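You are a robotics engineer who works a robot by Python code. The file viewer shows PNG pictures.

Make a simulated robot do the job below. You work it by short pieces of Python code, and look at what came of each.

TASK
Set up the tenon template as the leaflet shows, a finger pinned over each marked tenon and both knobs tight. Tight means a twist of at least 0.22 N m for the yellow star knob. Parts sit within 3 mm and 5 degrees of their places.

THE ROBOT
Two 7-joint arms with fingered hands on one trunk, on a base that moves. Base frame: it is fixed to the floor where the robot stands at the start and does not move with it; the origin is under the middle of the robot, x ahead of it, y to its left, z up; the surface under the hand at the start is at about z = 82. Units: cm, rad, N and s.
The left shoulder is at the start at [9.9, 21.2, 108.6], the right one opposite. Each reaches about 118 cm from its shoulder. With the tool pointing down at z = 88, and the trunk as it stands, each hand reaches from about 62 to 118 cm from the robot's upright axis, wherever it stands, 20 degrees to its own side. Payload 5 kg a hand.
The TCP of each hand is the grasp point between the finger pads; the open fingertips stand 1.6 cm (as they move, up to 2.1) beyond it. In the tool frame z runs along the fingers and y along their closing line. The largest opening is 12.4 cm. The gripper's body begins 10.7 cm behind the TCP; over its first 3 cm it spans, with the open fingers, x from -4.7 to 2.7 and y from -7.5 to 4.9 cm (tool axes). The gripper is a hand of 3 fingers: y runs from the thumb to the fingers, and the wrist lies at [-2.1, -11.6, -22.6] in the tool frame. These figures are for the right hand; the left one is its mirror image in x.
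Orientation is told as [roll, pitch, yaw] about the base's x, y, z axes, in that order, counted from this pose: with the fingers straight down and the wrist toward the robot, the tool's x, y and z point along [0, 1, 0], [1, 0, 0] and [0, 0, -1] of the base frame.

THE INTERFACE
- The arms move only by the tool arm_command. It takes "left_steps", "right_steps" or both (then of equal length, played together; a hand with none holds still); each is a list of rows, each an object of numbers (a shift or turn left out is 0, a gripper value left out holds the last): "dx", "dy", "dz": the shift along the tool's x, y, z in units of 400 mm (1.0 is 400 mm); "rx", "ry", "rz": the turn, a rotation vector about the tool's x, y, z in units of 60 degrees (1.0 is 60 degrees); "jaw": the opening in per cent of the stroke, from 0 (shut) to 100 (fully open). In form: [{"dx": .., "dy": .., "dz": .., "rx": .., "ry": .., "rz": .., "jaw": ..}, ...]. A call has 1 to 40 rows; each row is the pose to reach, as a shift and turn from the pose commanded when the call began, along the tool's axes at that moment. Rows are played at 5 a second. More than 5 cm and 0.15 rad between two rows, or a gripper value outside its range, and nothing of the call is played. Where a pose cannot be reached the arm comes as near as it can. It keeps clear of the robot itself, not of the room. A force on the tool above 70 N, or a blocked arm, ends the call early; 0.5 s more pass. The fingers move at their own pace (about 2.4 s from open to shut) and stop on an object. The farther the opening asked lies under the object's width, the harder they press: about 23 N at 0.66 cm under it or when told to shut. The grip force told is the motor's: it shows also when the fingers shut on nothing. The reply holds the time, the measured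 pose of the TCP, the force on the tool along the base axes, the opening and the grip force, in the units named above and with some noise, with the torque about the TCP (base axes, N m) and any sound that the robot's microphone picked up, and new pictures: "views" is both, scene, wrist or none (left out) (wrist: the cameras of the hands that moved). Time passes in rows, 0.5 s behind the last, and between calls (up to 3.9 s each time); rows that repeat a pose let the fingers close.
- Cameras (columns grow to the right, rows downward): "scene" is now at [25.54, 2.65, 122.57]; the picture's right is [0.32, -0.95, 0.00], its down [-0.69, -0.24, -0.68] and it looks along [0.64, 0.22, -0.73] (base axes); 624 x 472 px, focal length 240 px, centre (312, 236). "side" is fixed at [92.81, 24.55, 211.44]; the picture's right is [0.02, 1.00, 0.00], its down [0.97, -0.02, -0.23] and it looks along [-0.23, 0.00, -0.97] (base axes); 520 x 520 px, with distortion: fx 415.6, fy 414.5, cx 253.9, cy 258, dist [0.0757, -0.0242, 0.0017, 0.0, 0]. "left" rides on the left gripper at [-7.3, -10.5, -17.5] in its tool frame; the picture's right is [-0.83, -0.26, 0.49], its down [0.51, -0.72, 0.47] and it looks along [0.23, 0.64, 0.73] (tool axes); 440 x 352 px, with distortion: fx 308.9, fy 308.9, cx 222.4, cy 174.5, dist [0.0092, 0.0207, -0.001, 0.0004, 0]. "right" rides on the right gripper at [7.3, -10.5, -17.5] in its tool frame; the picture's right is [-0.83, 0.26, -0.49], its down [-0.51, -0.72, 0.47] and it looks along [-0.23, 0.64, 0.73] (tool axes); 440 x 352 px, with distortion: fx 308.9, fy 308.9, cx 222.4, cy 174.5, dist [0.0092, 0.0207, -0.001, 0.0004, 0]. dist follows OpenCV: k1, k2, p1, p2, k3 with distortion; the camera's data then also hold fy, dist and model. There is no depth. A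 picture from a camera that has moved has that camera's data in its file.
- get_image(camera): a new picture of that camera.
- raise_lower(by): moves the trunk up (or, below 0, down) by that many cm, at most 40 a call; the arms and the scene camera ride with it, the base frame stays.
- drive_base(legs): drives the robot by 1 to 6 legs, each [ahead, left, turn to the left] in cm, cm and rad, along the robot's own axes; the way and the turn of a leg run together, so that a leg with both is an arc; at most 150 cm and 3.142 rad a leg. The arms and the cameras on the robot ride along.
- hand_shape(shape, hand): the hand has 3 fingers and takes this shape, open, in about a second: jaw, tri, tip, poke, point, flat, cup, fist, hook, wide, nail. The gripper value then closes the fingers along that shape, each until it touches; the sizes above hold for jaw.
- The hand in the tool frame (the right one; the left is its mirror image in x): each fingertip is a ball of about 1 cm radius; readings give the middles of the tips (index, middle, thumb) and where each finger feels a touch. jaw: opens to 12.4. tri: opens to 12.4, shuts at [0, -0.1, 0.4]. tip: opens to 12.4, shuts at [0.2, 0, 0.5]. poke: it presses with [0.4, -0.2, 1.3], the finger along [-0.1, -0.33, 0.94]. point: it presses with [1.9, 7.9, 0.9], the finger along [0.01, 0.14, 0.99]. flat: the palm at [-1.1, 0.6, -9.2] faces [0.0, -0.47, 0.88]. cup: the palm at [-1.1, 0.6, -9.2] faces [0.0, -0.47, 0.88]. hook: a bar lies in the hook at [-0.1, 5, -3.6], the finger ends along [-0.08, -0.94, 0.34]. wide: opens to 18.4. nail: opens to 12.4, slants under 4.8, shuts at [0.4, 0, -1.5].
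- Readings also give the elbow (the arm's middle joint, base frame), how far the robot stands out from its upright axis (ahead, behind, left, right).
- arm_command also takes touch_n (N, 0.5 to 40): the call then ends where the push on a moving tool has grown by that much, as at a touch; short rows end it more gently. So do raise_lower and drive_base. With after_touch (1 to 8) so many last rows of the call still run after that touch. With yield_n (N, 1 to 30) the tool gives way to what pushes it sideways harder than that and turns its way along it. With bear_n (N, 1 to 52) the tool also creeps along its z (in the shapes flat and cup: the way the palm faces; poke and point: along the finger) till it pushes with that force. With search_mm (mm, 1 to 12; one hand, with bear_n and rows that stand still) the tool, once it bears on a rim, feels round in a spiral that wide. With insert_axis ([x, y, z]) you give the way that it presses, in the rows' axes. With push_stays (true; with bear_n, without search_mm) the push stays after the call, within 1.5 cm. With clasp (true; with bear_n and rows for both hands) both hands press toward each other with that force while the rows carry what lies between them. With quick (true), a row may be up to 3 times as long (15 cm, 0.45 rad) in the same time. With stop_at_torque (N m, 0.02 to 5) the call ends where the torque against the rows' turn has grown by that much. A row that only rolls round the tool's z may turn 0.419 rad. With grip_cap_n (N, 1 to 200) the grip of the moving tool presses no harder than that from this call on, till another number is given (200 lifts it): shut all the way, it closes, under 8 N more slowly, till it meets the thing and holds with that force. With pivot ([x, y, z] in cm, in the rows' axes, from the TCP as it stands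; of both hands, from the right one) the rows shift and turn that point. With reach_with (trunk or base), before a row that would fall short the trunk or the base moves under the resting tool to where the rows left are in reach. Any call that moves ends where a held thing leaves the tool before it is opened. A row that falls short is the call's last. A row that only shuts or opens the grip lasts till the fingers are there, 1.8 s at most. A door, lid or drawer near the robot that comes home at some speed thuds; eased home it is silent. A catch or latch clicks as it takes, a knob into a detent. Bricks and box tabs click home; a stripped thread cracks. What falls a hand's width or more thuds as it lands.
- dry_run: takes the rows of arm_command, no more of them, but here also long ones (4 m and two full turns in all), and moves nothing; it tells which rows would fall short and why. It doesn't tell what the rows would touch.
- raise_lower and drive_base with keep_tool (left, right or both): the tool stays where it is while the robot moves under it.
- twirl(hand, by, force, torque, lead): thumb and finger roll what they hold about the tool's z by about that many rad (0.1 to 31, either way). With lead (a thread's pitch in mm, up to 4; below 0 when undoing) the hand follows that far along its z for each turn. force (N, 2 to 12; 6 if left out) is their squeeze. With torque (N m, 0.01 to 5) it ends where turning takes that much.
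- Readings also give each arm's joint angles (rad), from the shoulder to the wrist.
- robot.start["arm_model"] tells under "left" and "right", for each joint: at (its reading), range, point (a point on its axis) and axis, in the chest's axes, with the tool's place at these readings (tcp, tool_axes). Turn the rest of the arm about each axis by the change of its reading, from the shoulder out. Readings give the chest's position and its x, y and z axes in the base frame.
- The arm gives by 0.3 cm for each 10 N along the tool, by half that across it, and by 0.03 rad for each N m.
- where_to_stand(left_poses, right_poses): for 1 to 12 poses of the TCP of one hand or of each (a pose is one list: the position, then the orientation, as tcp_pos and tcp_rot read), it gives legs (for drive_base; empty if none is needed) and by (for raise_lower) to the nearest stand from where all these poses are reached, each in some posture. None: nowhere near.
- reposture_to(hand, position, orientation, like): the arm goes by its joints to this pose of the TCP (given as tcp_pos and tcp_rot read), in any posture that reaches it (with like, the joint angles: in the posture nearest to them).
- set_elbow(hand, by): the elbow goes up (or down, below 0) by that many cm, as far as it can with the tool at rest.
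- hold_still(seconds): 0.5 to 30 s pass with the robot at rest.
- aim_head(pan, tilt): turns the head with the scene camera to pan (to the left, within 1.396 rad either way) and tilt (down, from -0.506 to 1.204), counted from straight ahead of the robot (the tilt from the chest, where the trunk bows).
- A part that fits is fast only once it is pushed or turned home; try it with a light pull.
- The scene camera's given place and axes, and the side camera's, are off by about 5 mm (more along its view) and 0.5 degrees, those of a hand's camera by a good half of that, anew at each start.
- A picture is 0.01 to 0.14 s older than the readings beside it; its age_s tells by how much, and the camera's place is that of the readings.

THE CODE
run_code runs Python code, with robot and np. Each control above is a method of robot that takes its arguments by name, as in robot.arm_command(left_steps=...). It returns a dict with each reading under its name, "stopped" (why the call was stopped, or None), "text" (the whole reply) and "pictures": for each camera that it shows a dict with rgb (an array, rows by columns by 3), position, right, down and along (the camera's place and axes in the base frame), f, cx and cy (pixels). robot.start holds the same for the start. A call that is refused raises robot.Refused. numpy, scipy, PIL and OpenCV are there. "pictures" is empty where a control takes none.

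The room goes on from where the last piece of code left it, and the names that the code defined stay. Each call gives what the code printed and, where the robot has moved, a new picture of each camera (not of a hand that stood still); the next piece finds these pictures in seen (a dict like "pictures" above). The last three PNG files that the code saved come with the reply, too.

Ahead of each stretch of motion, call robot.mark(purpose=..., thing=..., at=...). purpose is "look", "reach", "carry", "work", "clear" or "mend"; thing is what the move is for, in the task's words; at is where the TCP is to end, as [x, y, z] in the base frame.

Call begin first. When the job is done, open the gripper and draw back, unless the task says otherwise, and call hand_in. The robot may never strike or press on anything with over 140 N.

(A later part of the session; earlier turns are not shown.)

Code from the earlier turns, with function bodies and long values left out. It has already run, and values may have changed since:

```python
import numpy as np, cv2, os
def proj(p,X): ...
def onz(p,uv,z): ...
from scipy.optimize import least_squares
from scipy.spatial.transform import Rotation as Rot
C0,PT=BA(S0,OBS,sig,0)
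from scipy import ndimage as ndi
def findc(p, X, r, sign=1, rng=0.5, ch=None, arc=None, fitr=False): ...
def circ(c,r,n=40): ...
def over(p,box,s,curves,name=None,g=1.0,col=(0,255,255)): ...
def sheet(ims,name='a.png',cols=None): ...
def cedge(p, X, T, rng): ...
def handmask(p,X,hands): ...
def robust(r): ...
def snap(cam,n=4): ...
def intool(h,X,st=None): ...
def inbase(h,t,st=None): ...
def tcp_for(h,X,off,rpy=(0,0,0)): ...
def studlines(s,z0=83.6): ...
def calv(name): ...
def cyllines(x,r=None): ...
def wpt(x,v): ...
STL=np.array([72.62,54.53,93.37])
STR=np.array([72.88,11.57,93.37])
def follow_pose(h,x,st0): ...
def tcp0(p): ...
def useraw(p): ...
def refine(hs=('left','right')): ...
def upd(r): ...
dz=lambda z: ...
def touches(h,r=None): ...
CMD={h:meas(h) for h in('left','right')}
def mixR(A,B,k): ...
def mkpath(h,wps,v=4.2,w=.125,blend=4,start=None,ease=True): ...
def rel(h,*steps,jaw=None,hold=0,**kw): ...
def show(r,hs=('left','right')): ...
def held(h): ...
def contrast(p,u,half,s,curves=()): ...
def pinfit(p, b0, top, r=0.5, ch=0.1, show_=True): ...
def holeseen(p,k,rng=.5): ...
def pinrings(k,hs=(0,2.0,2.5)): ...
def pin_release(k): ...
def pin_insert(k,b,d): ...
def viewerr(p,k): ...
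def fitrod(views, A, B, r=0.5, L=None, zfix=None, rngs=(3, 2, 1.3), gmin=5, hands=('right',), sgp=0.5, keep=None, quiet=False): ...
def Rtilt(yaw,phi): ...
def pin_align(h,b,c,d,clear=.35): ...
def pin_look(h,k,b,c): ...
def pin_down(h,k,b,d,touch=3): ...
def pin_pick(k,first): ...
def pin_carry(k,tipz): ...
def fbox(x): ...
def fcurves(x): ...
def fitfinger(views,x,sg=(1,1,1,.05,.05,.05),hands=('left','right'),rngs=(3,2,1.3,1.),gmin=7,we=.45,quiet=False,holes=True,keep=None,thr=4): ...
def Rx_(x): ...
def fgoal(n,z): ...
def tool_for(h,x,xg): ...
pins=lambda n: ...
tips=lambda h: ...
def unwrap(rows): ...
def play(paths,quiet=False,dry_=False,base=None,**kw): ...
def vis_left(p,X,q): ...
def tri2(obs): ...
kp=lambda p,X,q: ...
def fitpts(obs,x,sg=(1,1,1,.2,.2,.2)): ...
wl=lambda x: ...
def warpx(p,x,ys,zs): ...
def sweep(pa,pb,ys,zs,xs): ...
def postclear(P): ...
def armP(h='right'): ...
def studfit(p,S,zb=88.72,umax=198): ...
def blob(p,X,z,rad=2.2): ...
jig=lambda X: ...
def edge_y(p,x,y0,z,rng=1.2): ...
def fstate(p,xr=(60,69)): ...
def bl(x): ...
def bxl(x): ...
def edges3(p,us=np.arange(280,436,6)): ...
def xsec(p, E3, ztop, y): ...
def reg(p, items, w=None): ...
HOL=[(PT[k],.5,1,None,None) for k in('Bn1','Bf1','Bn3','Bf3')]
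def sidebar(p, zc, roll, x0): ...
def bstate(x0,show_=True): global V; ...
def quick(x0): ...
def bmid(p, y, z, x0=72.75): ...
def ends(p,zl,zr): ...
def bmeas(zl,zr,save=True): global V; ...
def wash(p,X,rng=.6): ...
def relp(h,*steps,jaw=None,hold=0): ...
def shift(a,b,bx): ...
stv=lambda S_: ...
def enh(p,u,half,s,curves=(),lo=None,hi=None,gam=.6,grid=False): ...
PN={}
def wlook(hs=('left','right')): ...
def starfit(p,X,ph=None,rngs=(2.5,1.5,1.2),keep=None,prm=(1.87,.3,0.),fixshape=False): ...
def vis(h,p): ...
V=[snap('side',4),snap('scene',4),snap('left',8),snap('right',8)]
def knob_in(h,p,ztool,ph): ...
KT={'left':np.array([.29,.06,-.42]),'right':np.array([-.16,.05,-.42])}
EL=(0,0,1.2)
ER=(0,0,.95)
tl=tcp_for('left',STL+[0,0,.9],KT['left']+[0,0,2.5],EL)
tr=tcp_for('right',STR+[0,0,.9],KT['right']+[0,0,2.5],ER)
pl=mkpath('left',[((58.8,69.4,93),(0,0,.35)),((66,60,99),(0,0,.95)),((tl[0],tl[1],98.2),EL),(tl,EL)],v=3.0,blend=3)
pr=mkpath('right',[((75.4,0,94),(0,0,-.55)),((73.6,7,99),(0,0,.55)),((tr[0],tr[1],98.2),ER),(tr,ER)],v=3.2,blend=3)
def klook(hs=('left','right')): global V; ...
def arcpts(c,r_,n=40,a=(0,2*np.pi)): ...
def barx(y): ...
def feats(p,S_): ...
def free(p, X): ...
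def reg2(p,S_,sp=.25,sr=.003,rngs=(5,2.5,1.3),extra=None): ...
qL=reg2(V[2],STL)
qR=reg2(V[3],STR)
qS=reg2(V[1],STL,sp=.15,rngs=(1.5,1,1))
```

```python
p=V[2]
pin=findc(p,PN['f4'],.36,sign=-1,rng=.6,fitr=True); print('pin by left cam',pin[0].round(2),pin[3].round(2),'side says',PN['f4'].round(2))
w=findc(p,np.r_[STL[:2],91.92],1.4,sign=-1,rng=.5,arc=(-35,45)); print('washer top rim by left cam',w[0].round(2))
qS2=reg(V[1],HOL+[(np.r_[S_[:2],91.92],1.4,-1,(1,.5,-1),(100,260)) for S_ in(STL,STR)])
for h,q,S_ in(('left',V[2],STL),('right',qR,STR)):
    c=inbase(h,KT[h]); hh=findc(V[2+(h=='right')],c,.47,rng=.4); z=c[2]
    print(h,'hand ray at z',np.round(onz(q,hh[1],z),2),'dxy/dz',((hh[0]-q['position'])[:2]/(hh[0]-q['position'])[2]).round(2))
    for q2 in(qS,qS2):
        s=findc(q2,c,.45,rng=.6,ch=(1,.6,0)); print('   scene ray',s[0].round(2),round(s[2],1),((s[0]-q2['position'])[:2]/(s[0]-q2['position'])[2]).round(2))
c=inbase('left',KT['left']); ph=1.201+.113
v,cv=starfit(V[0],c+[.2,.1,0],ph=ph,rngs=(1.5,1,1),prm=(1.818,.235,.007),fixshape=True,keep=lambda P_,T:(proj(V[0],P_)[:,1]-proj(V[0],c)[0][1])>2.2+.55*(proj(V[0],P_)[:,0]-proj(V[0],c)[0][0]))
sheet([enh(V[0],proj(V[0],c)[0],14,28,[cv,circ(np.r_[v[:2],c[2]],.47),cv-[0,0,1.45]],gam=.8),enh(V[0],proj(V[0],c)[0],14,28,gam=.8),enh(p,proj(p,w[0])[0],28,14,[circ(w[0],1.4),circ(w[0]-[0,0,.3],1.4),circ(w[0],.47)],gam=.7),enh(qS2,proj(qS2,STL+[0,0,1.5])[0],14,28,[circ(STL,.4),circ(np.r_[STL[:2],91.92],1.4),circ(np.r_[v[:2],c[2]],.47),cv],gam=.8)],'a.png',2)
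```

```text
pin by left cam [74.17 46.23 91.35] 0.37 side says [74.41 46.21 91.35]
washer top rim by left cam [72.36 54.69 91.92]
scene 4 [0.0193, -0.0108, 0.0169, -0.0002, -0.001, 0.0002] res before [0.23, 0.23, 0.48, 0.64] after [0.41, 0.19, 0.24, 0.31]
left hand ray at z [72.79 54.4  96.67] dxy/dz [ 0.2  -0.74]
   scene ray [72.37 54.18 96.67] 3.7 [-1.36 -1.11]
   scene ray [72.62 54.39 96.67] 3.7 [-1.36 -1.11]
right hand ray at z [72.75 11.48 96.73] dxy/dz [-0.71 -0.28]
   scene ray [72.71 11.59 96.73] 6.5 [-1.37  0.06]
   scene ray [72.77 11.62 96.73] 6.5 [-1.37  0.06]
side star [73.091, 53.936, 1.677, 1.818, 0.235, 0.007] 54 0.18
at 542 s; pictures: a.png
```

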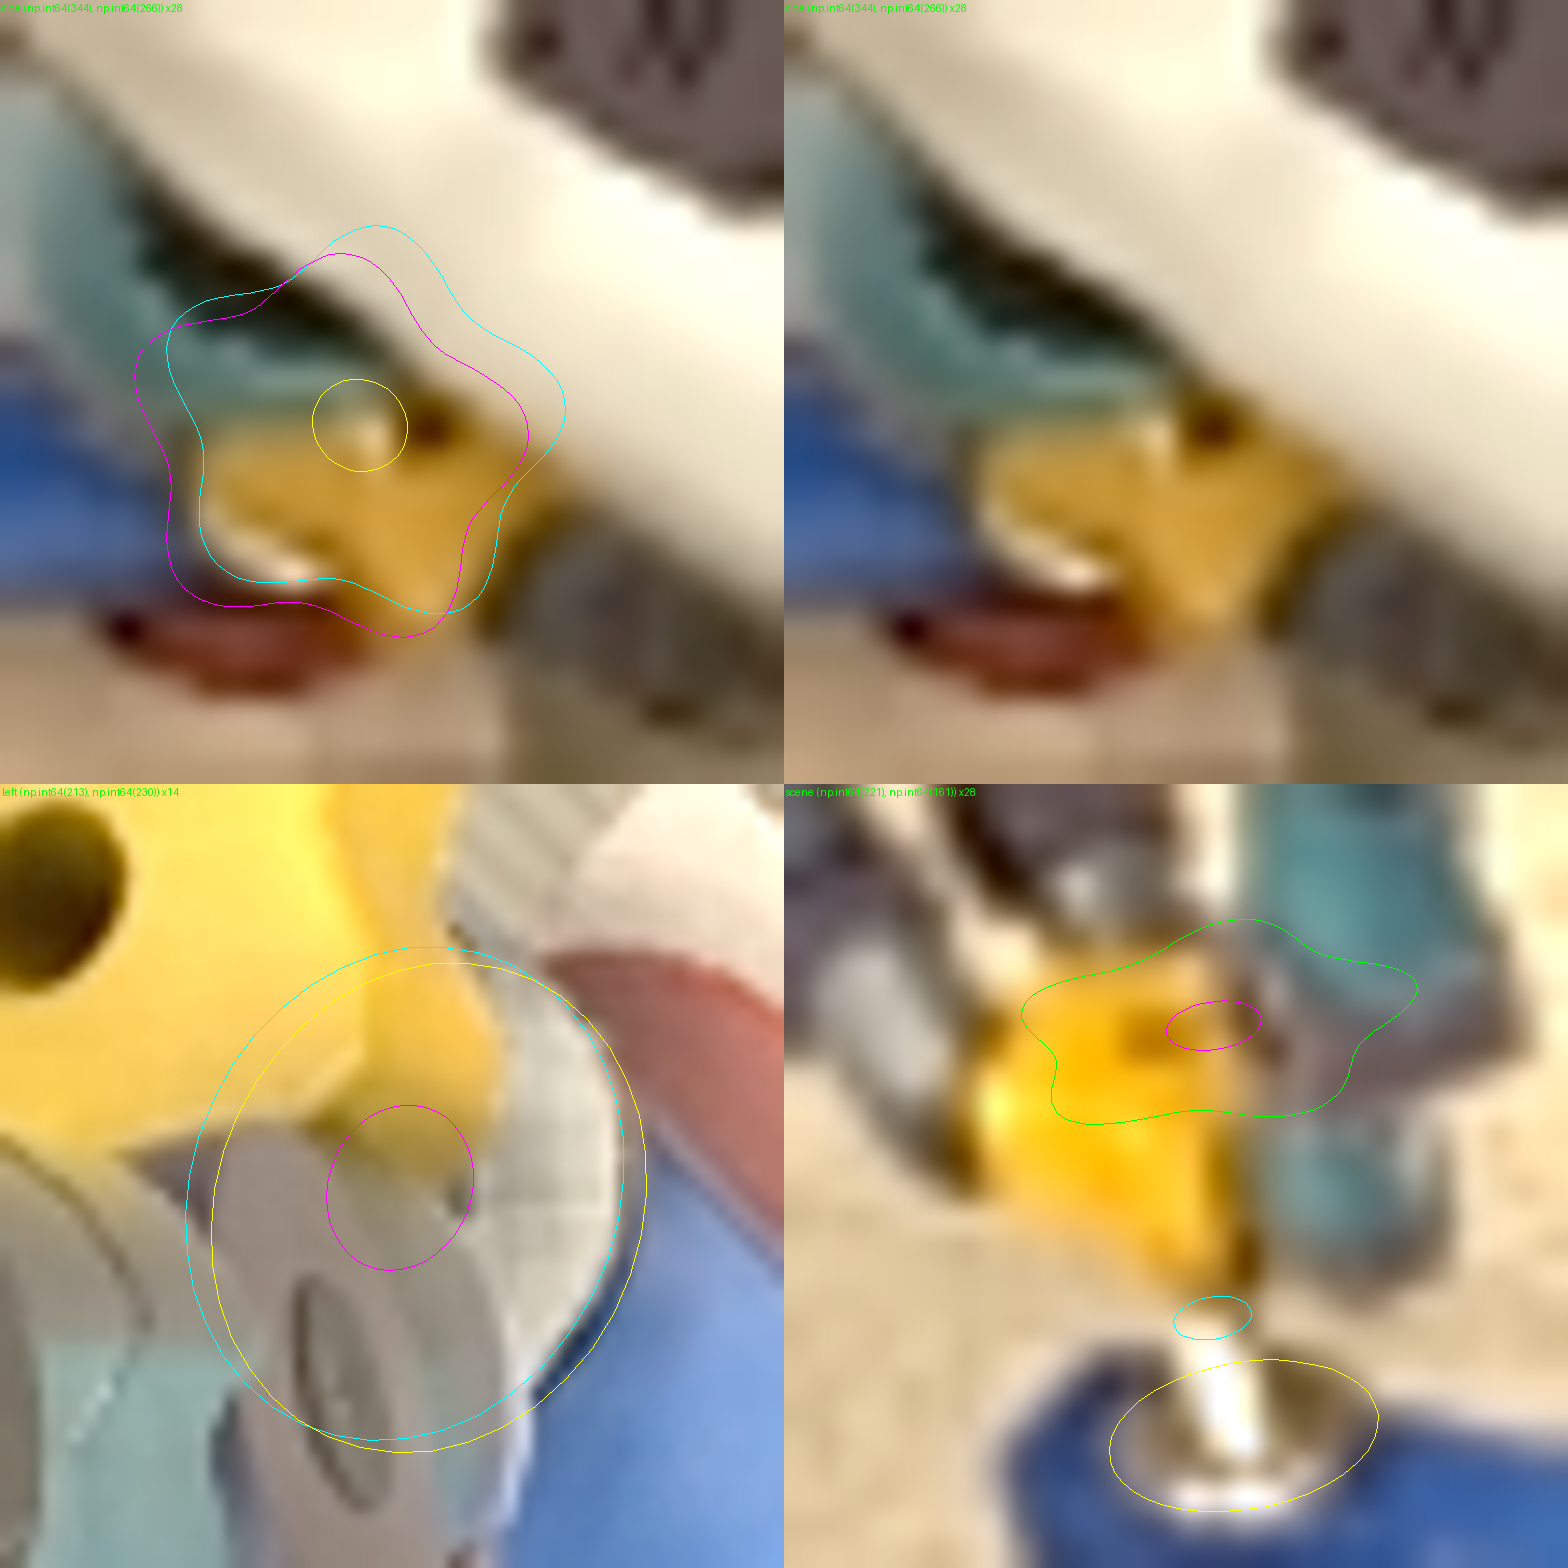

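```python
dl=np.array([-.34,.12,-.4]); dr=np.array([.09,.03,-.45])
r=play({'left':relp('left',dl*.4,dl*.8,dl,hold=1),'right':relp('right',dr*.4,dr*.8,dr,hold=1)})
def kmeas():
    global V
    V=[snap('side',10),snap('scene',10),snap('left',8),snap('right',8)]; p=V[2]
    pin=findc(p,PN['f4']-[.2,0,0],.36,sign=-1,rng=.6)[0]-PN['f4']; w=findc(p,np.r_[STL[:2],91.92]+pin,1.4,sign=-1,rng=.3,arc=(-35,45))[0]-np.r_[STL[:2],91.92]
    c=inbase('left',KT['left']); hl=findc(p,c,.47,rng=.4)[0]; kl=hl-np.r_[(pin*.6+w*.4)[:2],0]
    print('left: pin',pin.round(2),'washer',w.round(2),'knob',kl.round(2),'to go',(STL-kl).round(2),'tool',intool('left',hl).round(2))
    q=reg2(V[3],STR); c=inbase('right',KT['right']); hh=findc(V[3],c,.47,rng=.4); kr=np.array(onz(q,hh[1],c[2]+(q['position']-V[3]['position'])[2])).ravel()
    print('right: knob',kr.round(2),'to go',(STR-kr).round(2),'tool',intool('right',hh[0]).round(2))
    qs=reg(V[1],HOL); cv=lambda k,S_:[circ(k,.47),circ(np.r_[S_[:2],91.92],1.4),circ(S_,.4),circ(k-[0,0,2.5],.9)]
    sheet([enh(V[0],proj(V[0],kl)[0],12,24,cv(kl,STL),gam=.8),enh(qs,proj(qs,STL+[0,0,1])[0],12,24,cv(kl,STL),gam=.8),enh(qs,proj(qs,STR+[0,0,1])[0],12,24,cv(kr,STR),gam=.8),enh(V[0],proj(V[0],kl)[0],12,24,gam=.8),enh(qs,proj(qs,STL+[0,0,1])[0],12,24,gam=.8),enh(qs,proj(qs,STR+[0,0,1])[0],12,24,gam=.8)],'a.png',3)
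kmeas()
```

```text
t=543.2
 l pos [72.67, 54.4, 95.94] rot [0.007, -0.003, 1.201] F [-0.4, 0.0, -0.7] T [-0.02, 0.0, -0.01] gap 2.63/10.7 elb [33, 72, 124] tips [[-0.92,2.13,0.47],[1.54,2.04,0.42],[-0.13,-2.48,0.34]]
 r pos [72.8, 11.61, 95.87] rot [0.001, -0.001, 0.949] F [-0.2, 0.4, -0.6] T [0.02, -0.01, 0.02] gap 2.64/14.8 elb [47, -37, 130] tips [[0.92,2.11,0.51],[-1.58,2.22,0.43],[0.11,-2.32,0.23]]
  | left_touch: [[-0.5, 1.61, 0.55], [0.97, 1.76, 0.33], [0.0, -1.75, 0.28]] | right_touch: [[0.51, 1.54, 0.51], [-0.85, 1.89, 0.5], [0.02, -1.62, 0.32]]
left: pin [-0.23  0.04  0.  ] washer [-0.25  0.18  0.  ] knob [72.69 54.46 96.37] to go [-0.07  0.07 -3.  ] tool [ 0.27  0.07 -0.42]
right reg [0.0208, -0.0421, -0.053, -0.0001, -0.0014, -0.0002] 94 0.35
right: knob [72.91 11.56 96.22] to go [-0.03  0.01 -2.85] tool [-0.07  0.04 -0.42]
scene 2 [-0.004, -0.0151, 0.0059, 0.0002, -0.0001, -0.0007] res before [0.23, 0.18] after [0.12, 0.12]
at 543 s; pictures: scene, right, left, side, a.png
```

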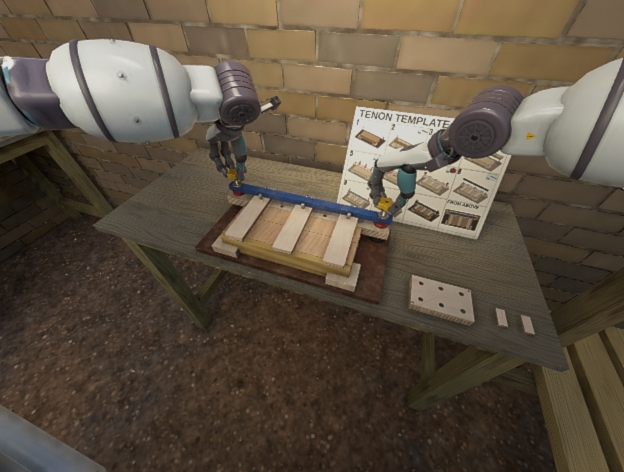

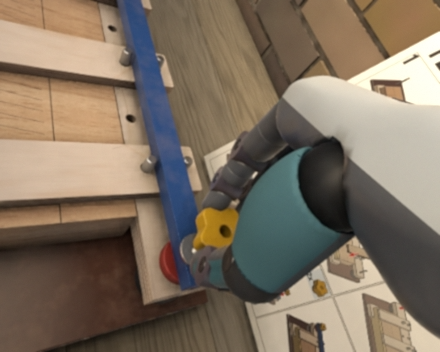

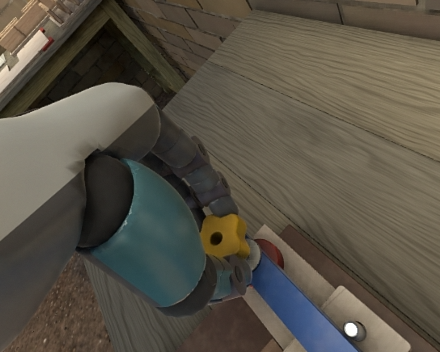

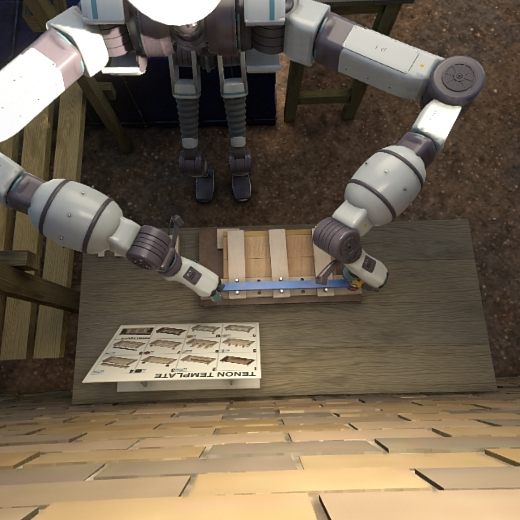

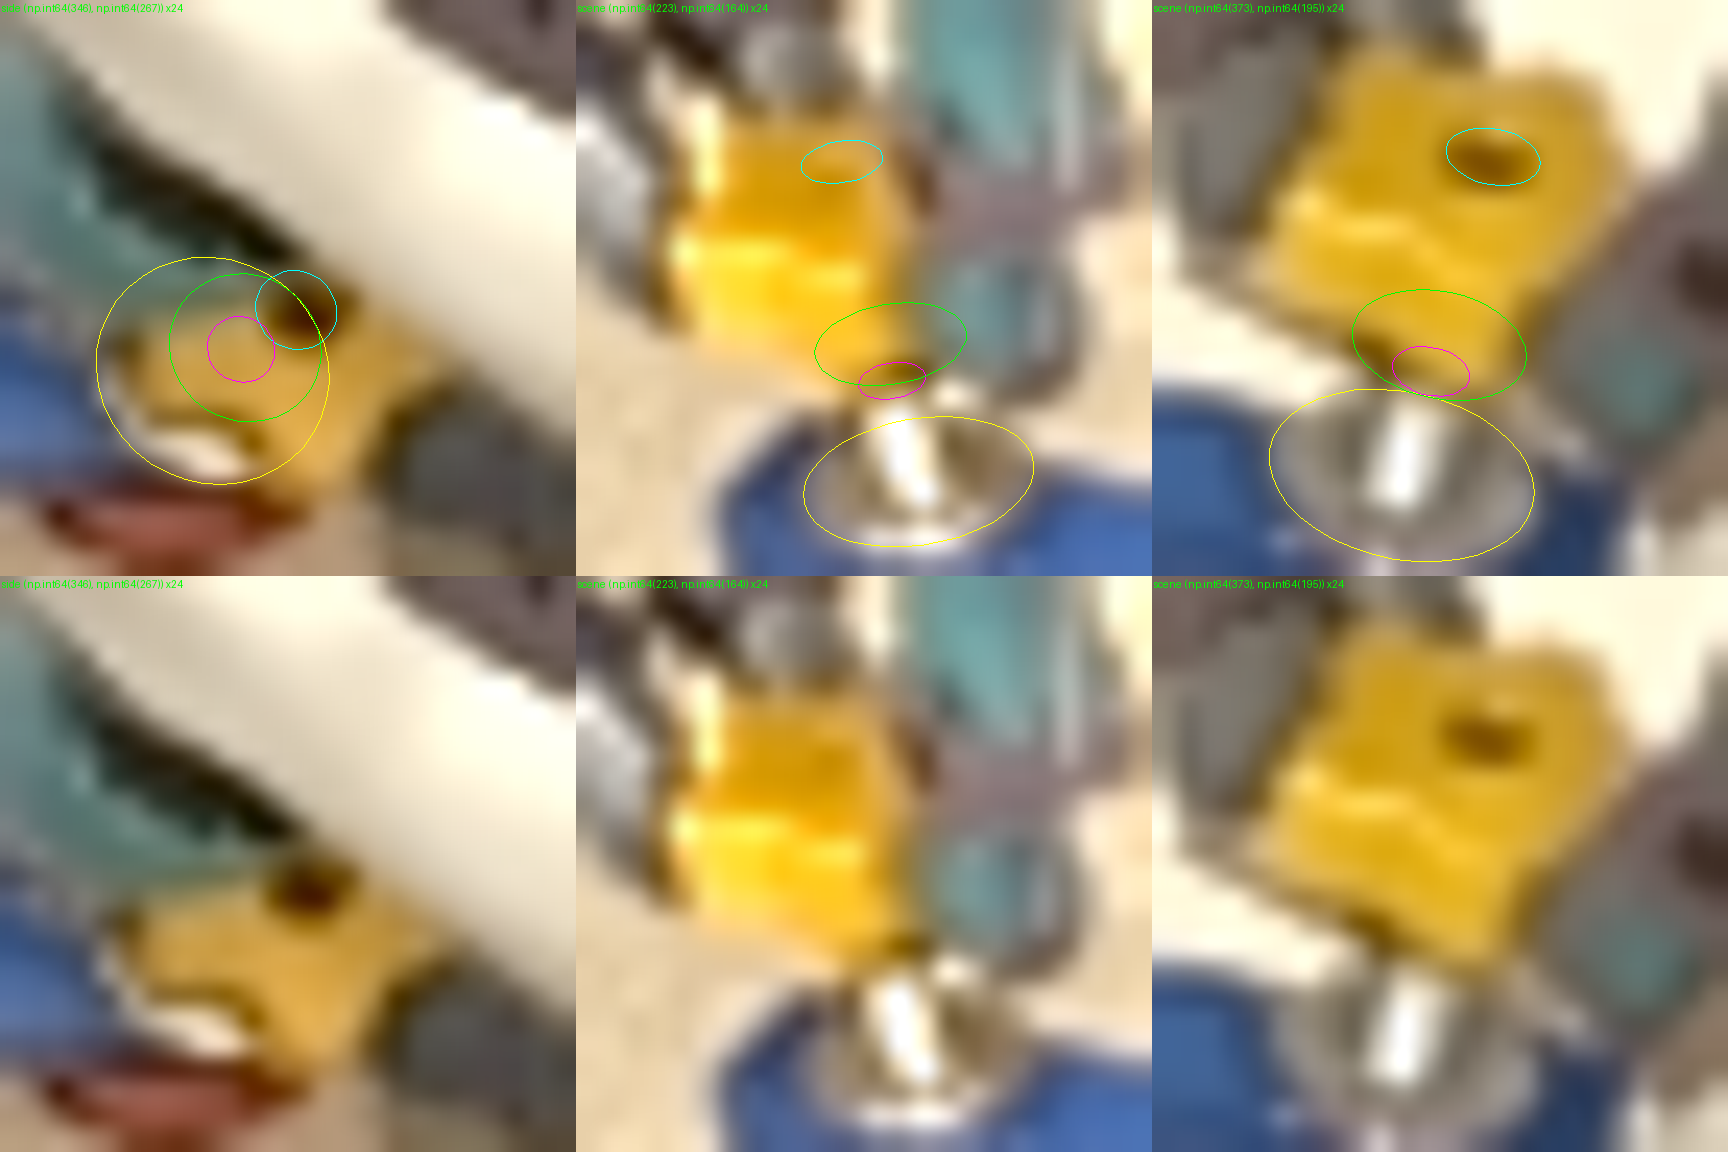

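```python
robot.mark(purpose='carry',thing='yellow star knobs',at=[72.8,11.6,95.0])
zs=[-.15,-.3,-.45,-.6,-.8,-1.0,-1.2,-1.45,-1.7,-1.95]
r=rel('right',*[[0,0,z] for z in zs],touch_n=4); print(touches('right'))
r=rel('left',*[[-.02,0,z] for z in zs],touch_n=4); print(touches('left'))
kmeas()
```

```text
t=544.6 STOP: stopped in row 4 (right hand): the force on the tool changed by as muc
 r pos [72.73, 11.71, 95.81] rot [0.002, -0.001, 0.948] F [0.2, 0.1, 0.3] T [-0.02, -0.04, 0.01] gap 2.64/14.8 elb [47, -37, 129] tips [[0.92,2.11,0.51],[-1.58,2.22,0.43],[0.11,-2.32,0.23]]
  | right_touch: [[0.64, 1.48, 0.49], [-0.83, 1.74, 0.37], [0.08, -1.55, 0.32]]
[array([0.64, 1.48, 0.49]), array([-0.83,  1.74,  0.37]), array([ 0.08, -1.55,  0.32])]
t=547.0 STOP: stopped in row 9 (left hand): the force on the tool changed by as much
 l pos [72.65, 54.32, 94.71] rot [0.006, -0.004, 1.201] F [0.6, 0.1, -0.8] T [0.01, 0.0, 0.02] gap 2.51/15.1 elb [33, 73, 123] tips [[-0.83,2.14,0.58],[1.53,2.01,0.35],[-0.01,-2.44,0.32]]
  | left_touch: [[-0.38, 1.64, 0.44], [0.95, 1.72, 0.35], [0.01, -1.76, 0.29]]
[array([-0.38,  1.64,  0.44]), array([0.95, 1.72, 0.35]), array([ 0.01, -1.76,  0.29])]
left: pin [-0.26 -0.    0.  ] washer [-0.32  0.02  0.  ] knob [72.69 54.5  95.13] to go [-0.07  0.03 -1.76] tool [ 0.3   0.09 -0.42]
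right reg [0.0322, -0.1287, -0.0984, 0.0, -0.0014, 0.0001] 89 0.28
right: knob [72.83 11.58 96.11] to go [ 0.05 -0.01 -2.74] tool [-0.06  0.04 -0.42]
scene 2 [0.0023, -0.0149, 0.0044, 0.0001, -0.0002, -0.0008] res before [0.23, 0.25] after [0.09, 0.09]
at 547 s; pictures: scene, left, side, a.png
```

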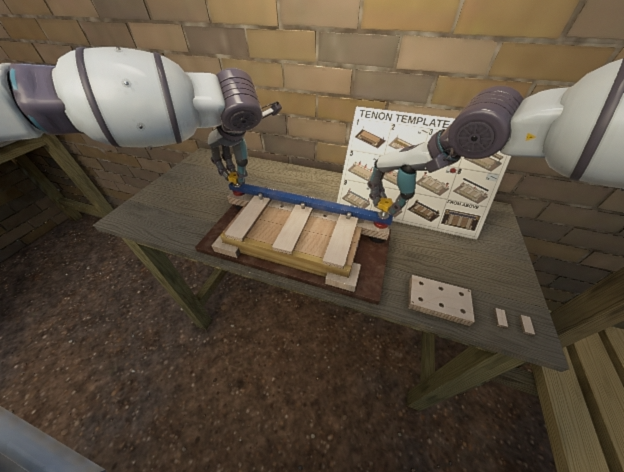

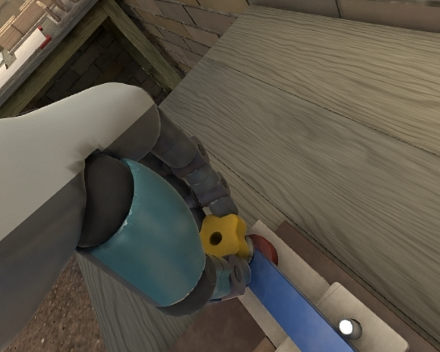

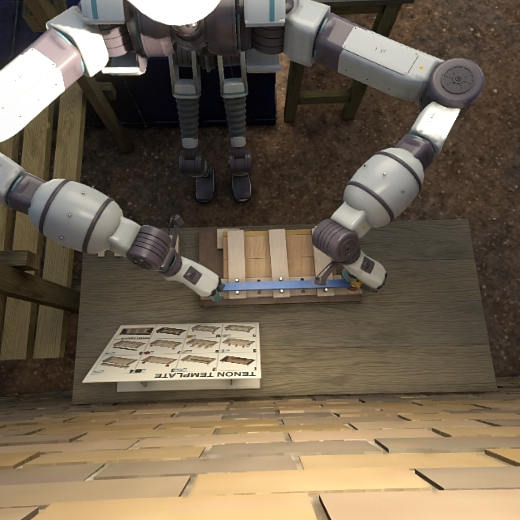

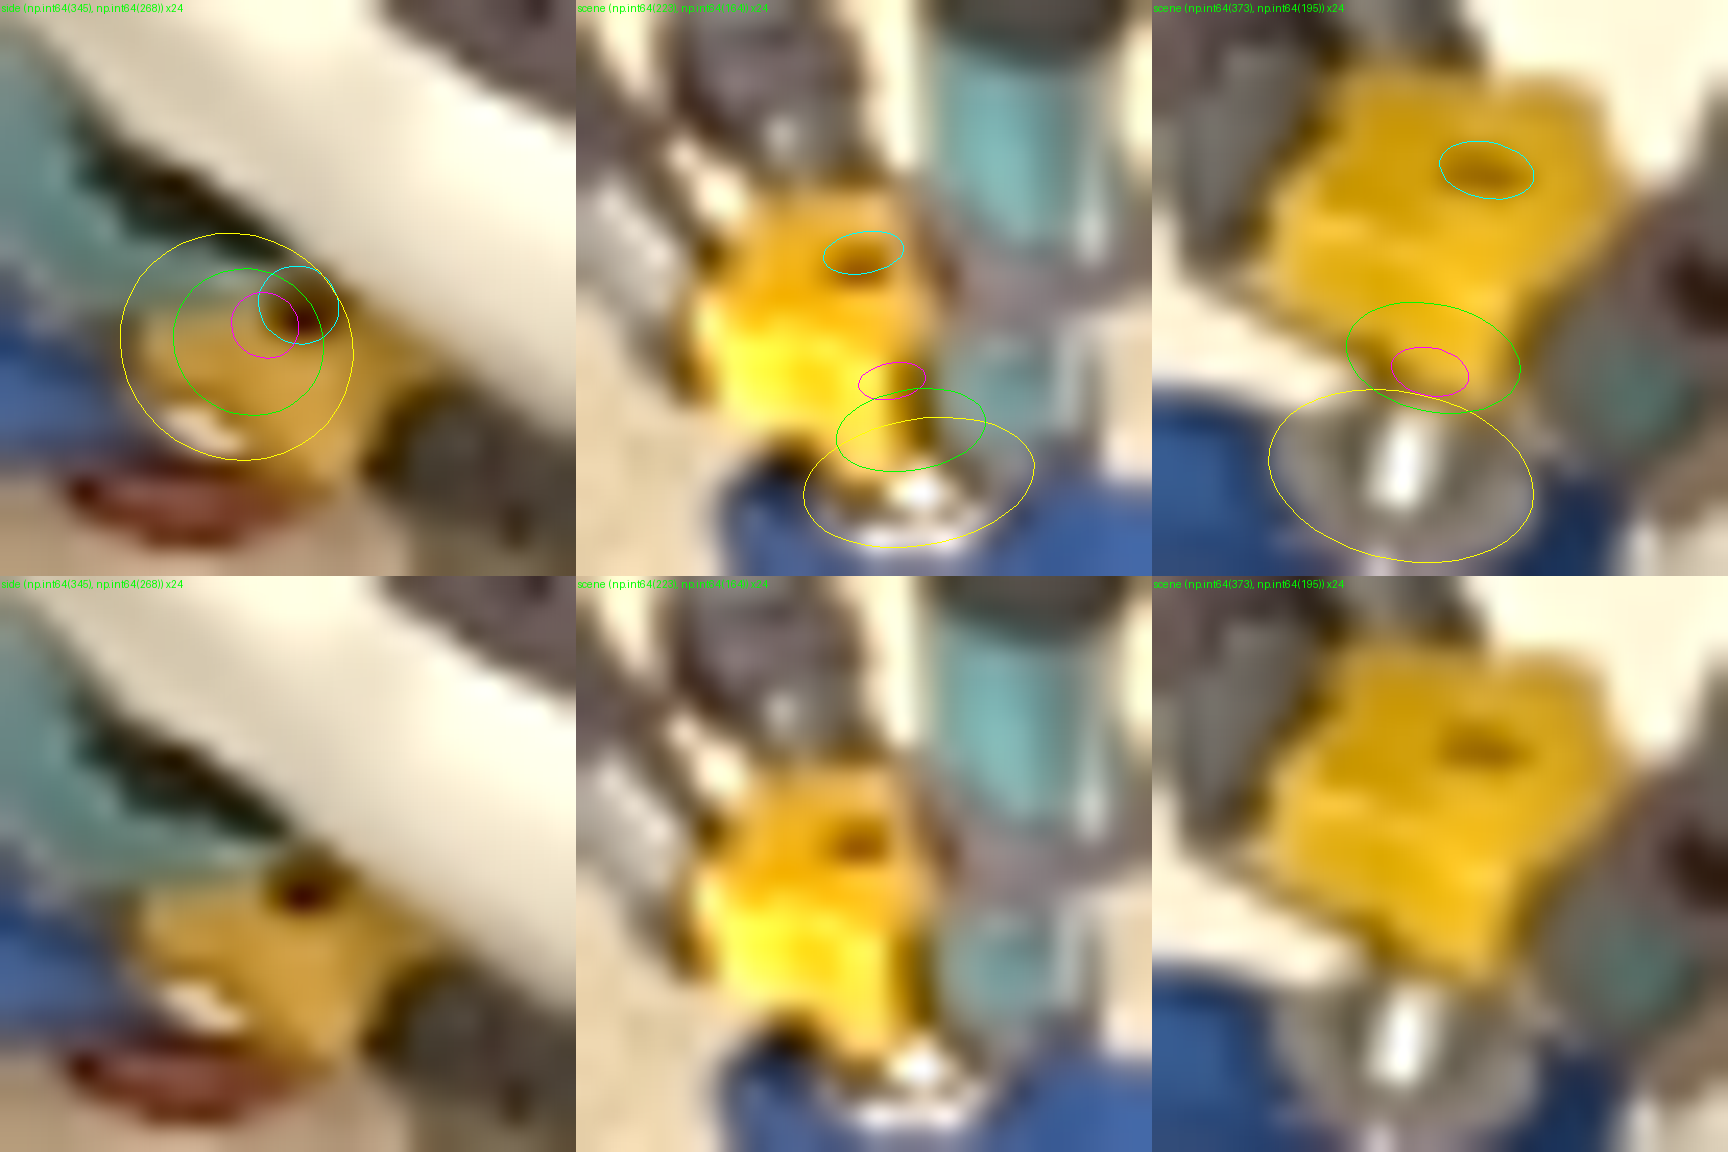

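```python
r=rel('right',[0,0,0],hold=2,bear_n=6,search_mm=3,grip_cap_n=23); print(touches('right'))
kmeas()
```

```text
t=553.1 STOP: stopped in row 3 (right hand): it sank and bears again, or is held fro
 r pos [72.51, 11.57, 94.74] rot [-0.001, -0.006, 0.949] F [-0.4, 0.5, 0.3] T [0.01, -0.03, -0.01] gap 2.53/22.4 elb [47, -37, 128] tips [[0.92,2.11,0.51],[-1.61,2.1,0.46],[0.18,-2.2,0.22]]
  | right_mean force: [-0.13, -0.28, 2.65] | right_touch: [[0.54, 1.51, 0.48], [-0.96, 1.66, 0.39], [0.11, -1.61, 0.3]] | the right tool went since the first touch: [-0.16, -0.05, -0.88]
[array([0.54, 1.51, 0.48]), array([-0.96,  1.66,  0.39]), array([ 0.11, -1.61,  0.3 ])]
left: pin [-0.25 -0.01  0.  ] washer [-0.32  0.04  0.  ] knob [72.69 54.48 95.14] to go [-0.07  0.05 -1.77] tool [ 0.29  0.07 -0.42]
right reg [0.0556, -0.0233, -0.0829, 0.0004, -0.0011, -0.0] 78 0.31
right: knob [72.69 11.51 95.06] to go [ 0.19  0.06 -1.69] tool [-0.12  0.04 -0.42]
scene 2 [0.0041, -0.0157, 0.0055, -0.0, -0.0003, -0.0008] res before [0.24, 0.27] after [0.08, 0.08]
at 553 s; pictures: scene, right, side, a.png
```

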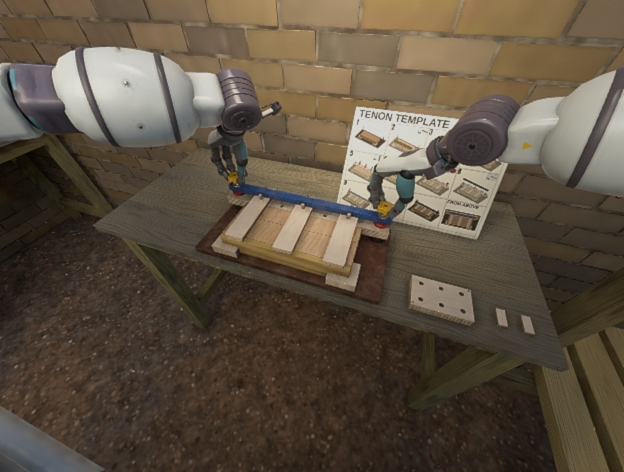

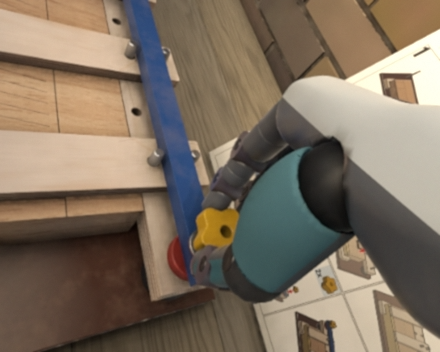

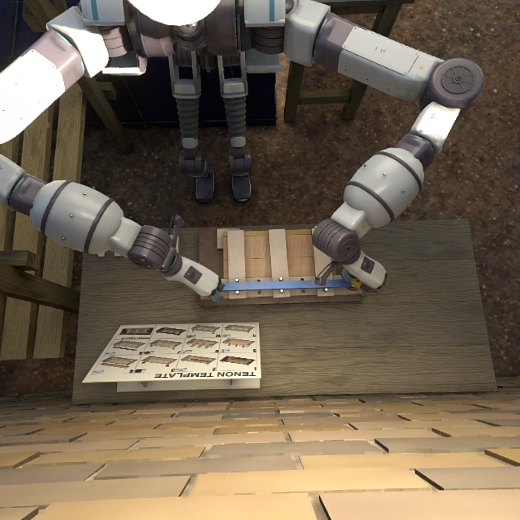

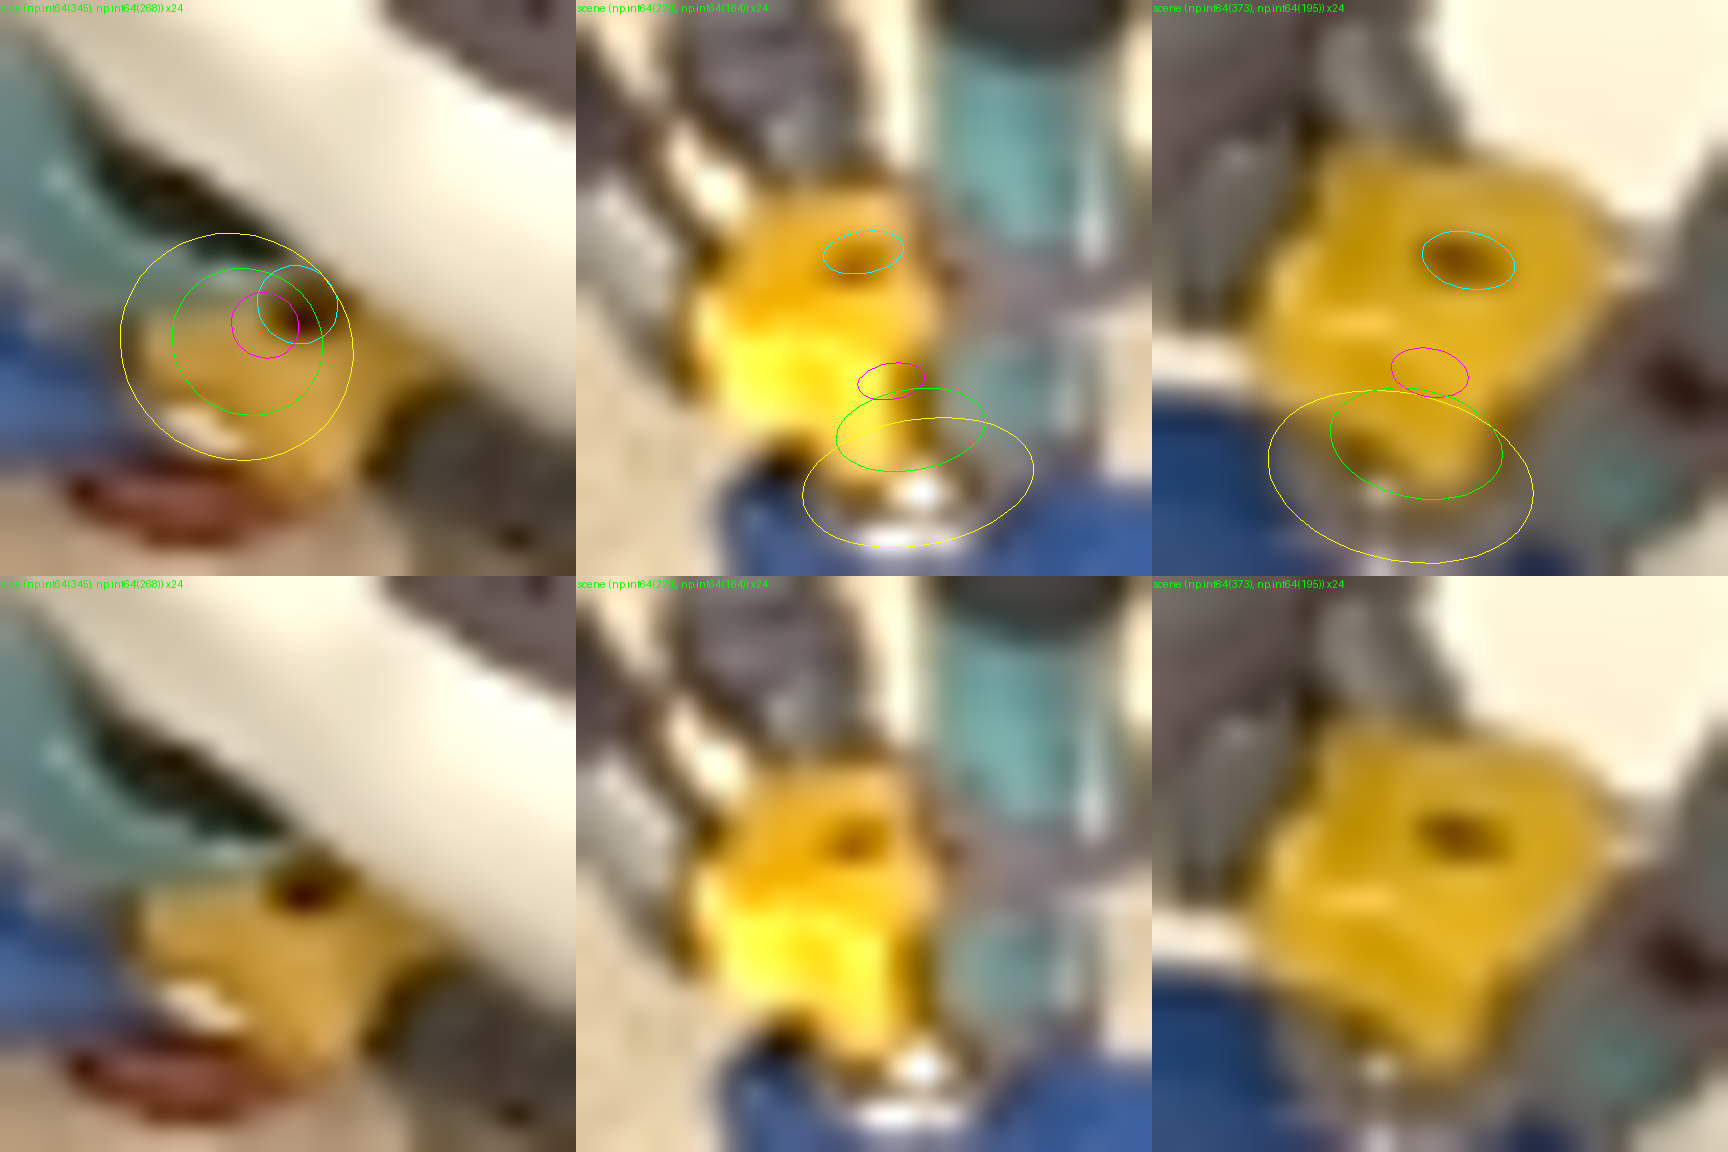

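```python
AX={'left':np.array([.27,.04,0]),'right':np.array([-.14,.02,0])}
def turnrows(h,dyaw,n,ff=(0,0,0),jaw=None,ease=True,start=None,off=None):
    pos,R=start or CMD[h]; off=AX[h] if off is None else off; c=pos+R@off; out=[]
    wt=np.ones(n)
    if ease: wt[0]=.5; wt[-1]=.4; wt[-2]=.85
    for t in np.cumsum(wt)/wt.sum():
        Rn=Rot.from_rotvec([0,0,dyaw*t]).as_matrix()@R; out.append((c+np.array(ff)*t-Rn@off,Rn,jaw))
    return out
ps0=snap('side',10)
robot.mark(purpose='work',thing='yellow star knobs',at=[72.8,11.7,94.6])
r=play({'left':turnrows('left',-1.257,11,(.25,.03,0))+[],'right':turnrows('right',-1.257,11,(.14,.03,0))},bear_n=3)
r=upd(robot.hold_still(seconds=.5)); show(r)
def kview(name='a.png'):
    global V
    V=[snap('side',8),snap('scene',8),snap('left',4),snap('right',4)]
    cv=lambda S_:[circ(np.r_[S_[:2],91.92],1.4),circ(np.r_[S_[:2],95.0],.47),circ(np.r_[S_[:2],94.42],.47)]
    sheet([enh(V[2],(220,235),48,6,gam=.8),enh(V[1],proj(V[1],STL+[0,0,.5])[0],18,16,cv(STL),gam=.8),enh(V[0],proj(V[0],STL)[0],18,16,gam=.8),enh(V[3],(220,230),48,6,gam=.8),enh(V[1],proj(V[1],STR+[0,0,.5])[0],18,16,cv(STR),gam=.8),enh(V[0],proj(V[0],STR)[0],18,16,gam=.8)],name,3)
kview()
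```

```text
t=555.8
 l pos [72.5, 54.34, 94.76] rot [0.008, -0.001, -0.05] F [-1.4, -1.2, 2.7] T [-0.02, -0.03, 0.04] gap 2.42/14.7 elb [22, 77, 121] tips [[-0.8,2.07,0.5],[1.5,1.97,0.49],[-0.15,-2.51,0.41]]
 r pos [72.72, 11.8, 94.68] rot [0.004, -0.009, -0.308] F [0.9, 3.5, 1.9] T [0.02, -0.03, 0.04] gap 2.51/22.9 elb [51, -29, 129] tips [[0.78,2.11,0.38],[-1.61,2.1,0.46],[0.07,-2.28,0.32]]
  | left_touch: [[-0.37, 1.64, 0.55], [0.92, 1.75, 0.55], [-0.03, -1.72, 0.41]] | right_touch: [[0.69, 1.6, 0.41], [-1.01, 1.7, 0.51], [0.06, -1.61, 0.27]]
t=556.3
 l pos [72.58, 54.36, 94.75] rot [0.011, -0.003, -0.054] F [-2.4, -1.4, 1.8] T [-0.02, -0.05, 0.03] gap 2.47/14.8 elb [22, 77, 121] tips [[-0.8,2.07,0.5],[1.5,1.97,0.49],[-0.07,-2.49,0.29]]
 r pos [72.72, 11.81, 94.67] rot [0.004, -0.01, -0.308] F [0.0, 3.3, 2.4] T [0.02, 0.0, 0.04] gap 2.51/22.9 elb [52, -28, 129] tips [[0.78,2.11,0.38],[-1.61,2.1,0.46],[0.07,-2.28,0.32]]
  | left_mean force: [-2.24, -1.77, 1.44] | left_touch: [[-0.37, 1.58, 0.48], [0.89, 1.75, 0.38], [-0.06, -1.72, 0.3]] | right_mean force: [0.03, 3.6, 2.22] | right_touch: [[0.44, 1.58, 0.38], [-0.97, 1.72, 0.45], [0.09, -1.62, 0.22]]
at 556 s; pictures: scene, right, left, side, a.png
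```

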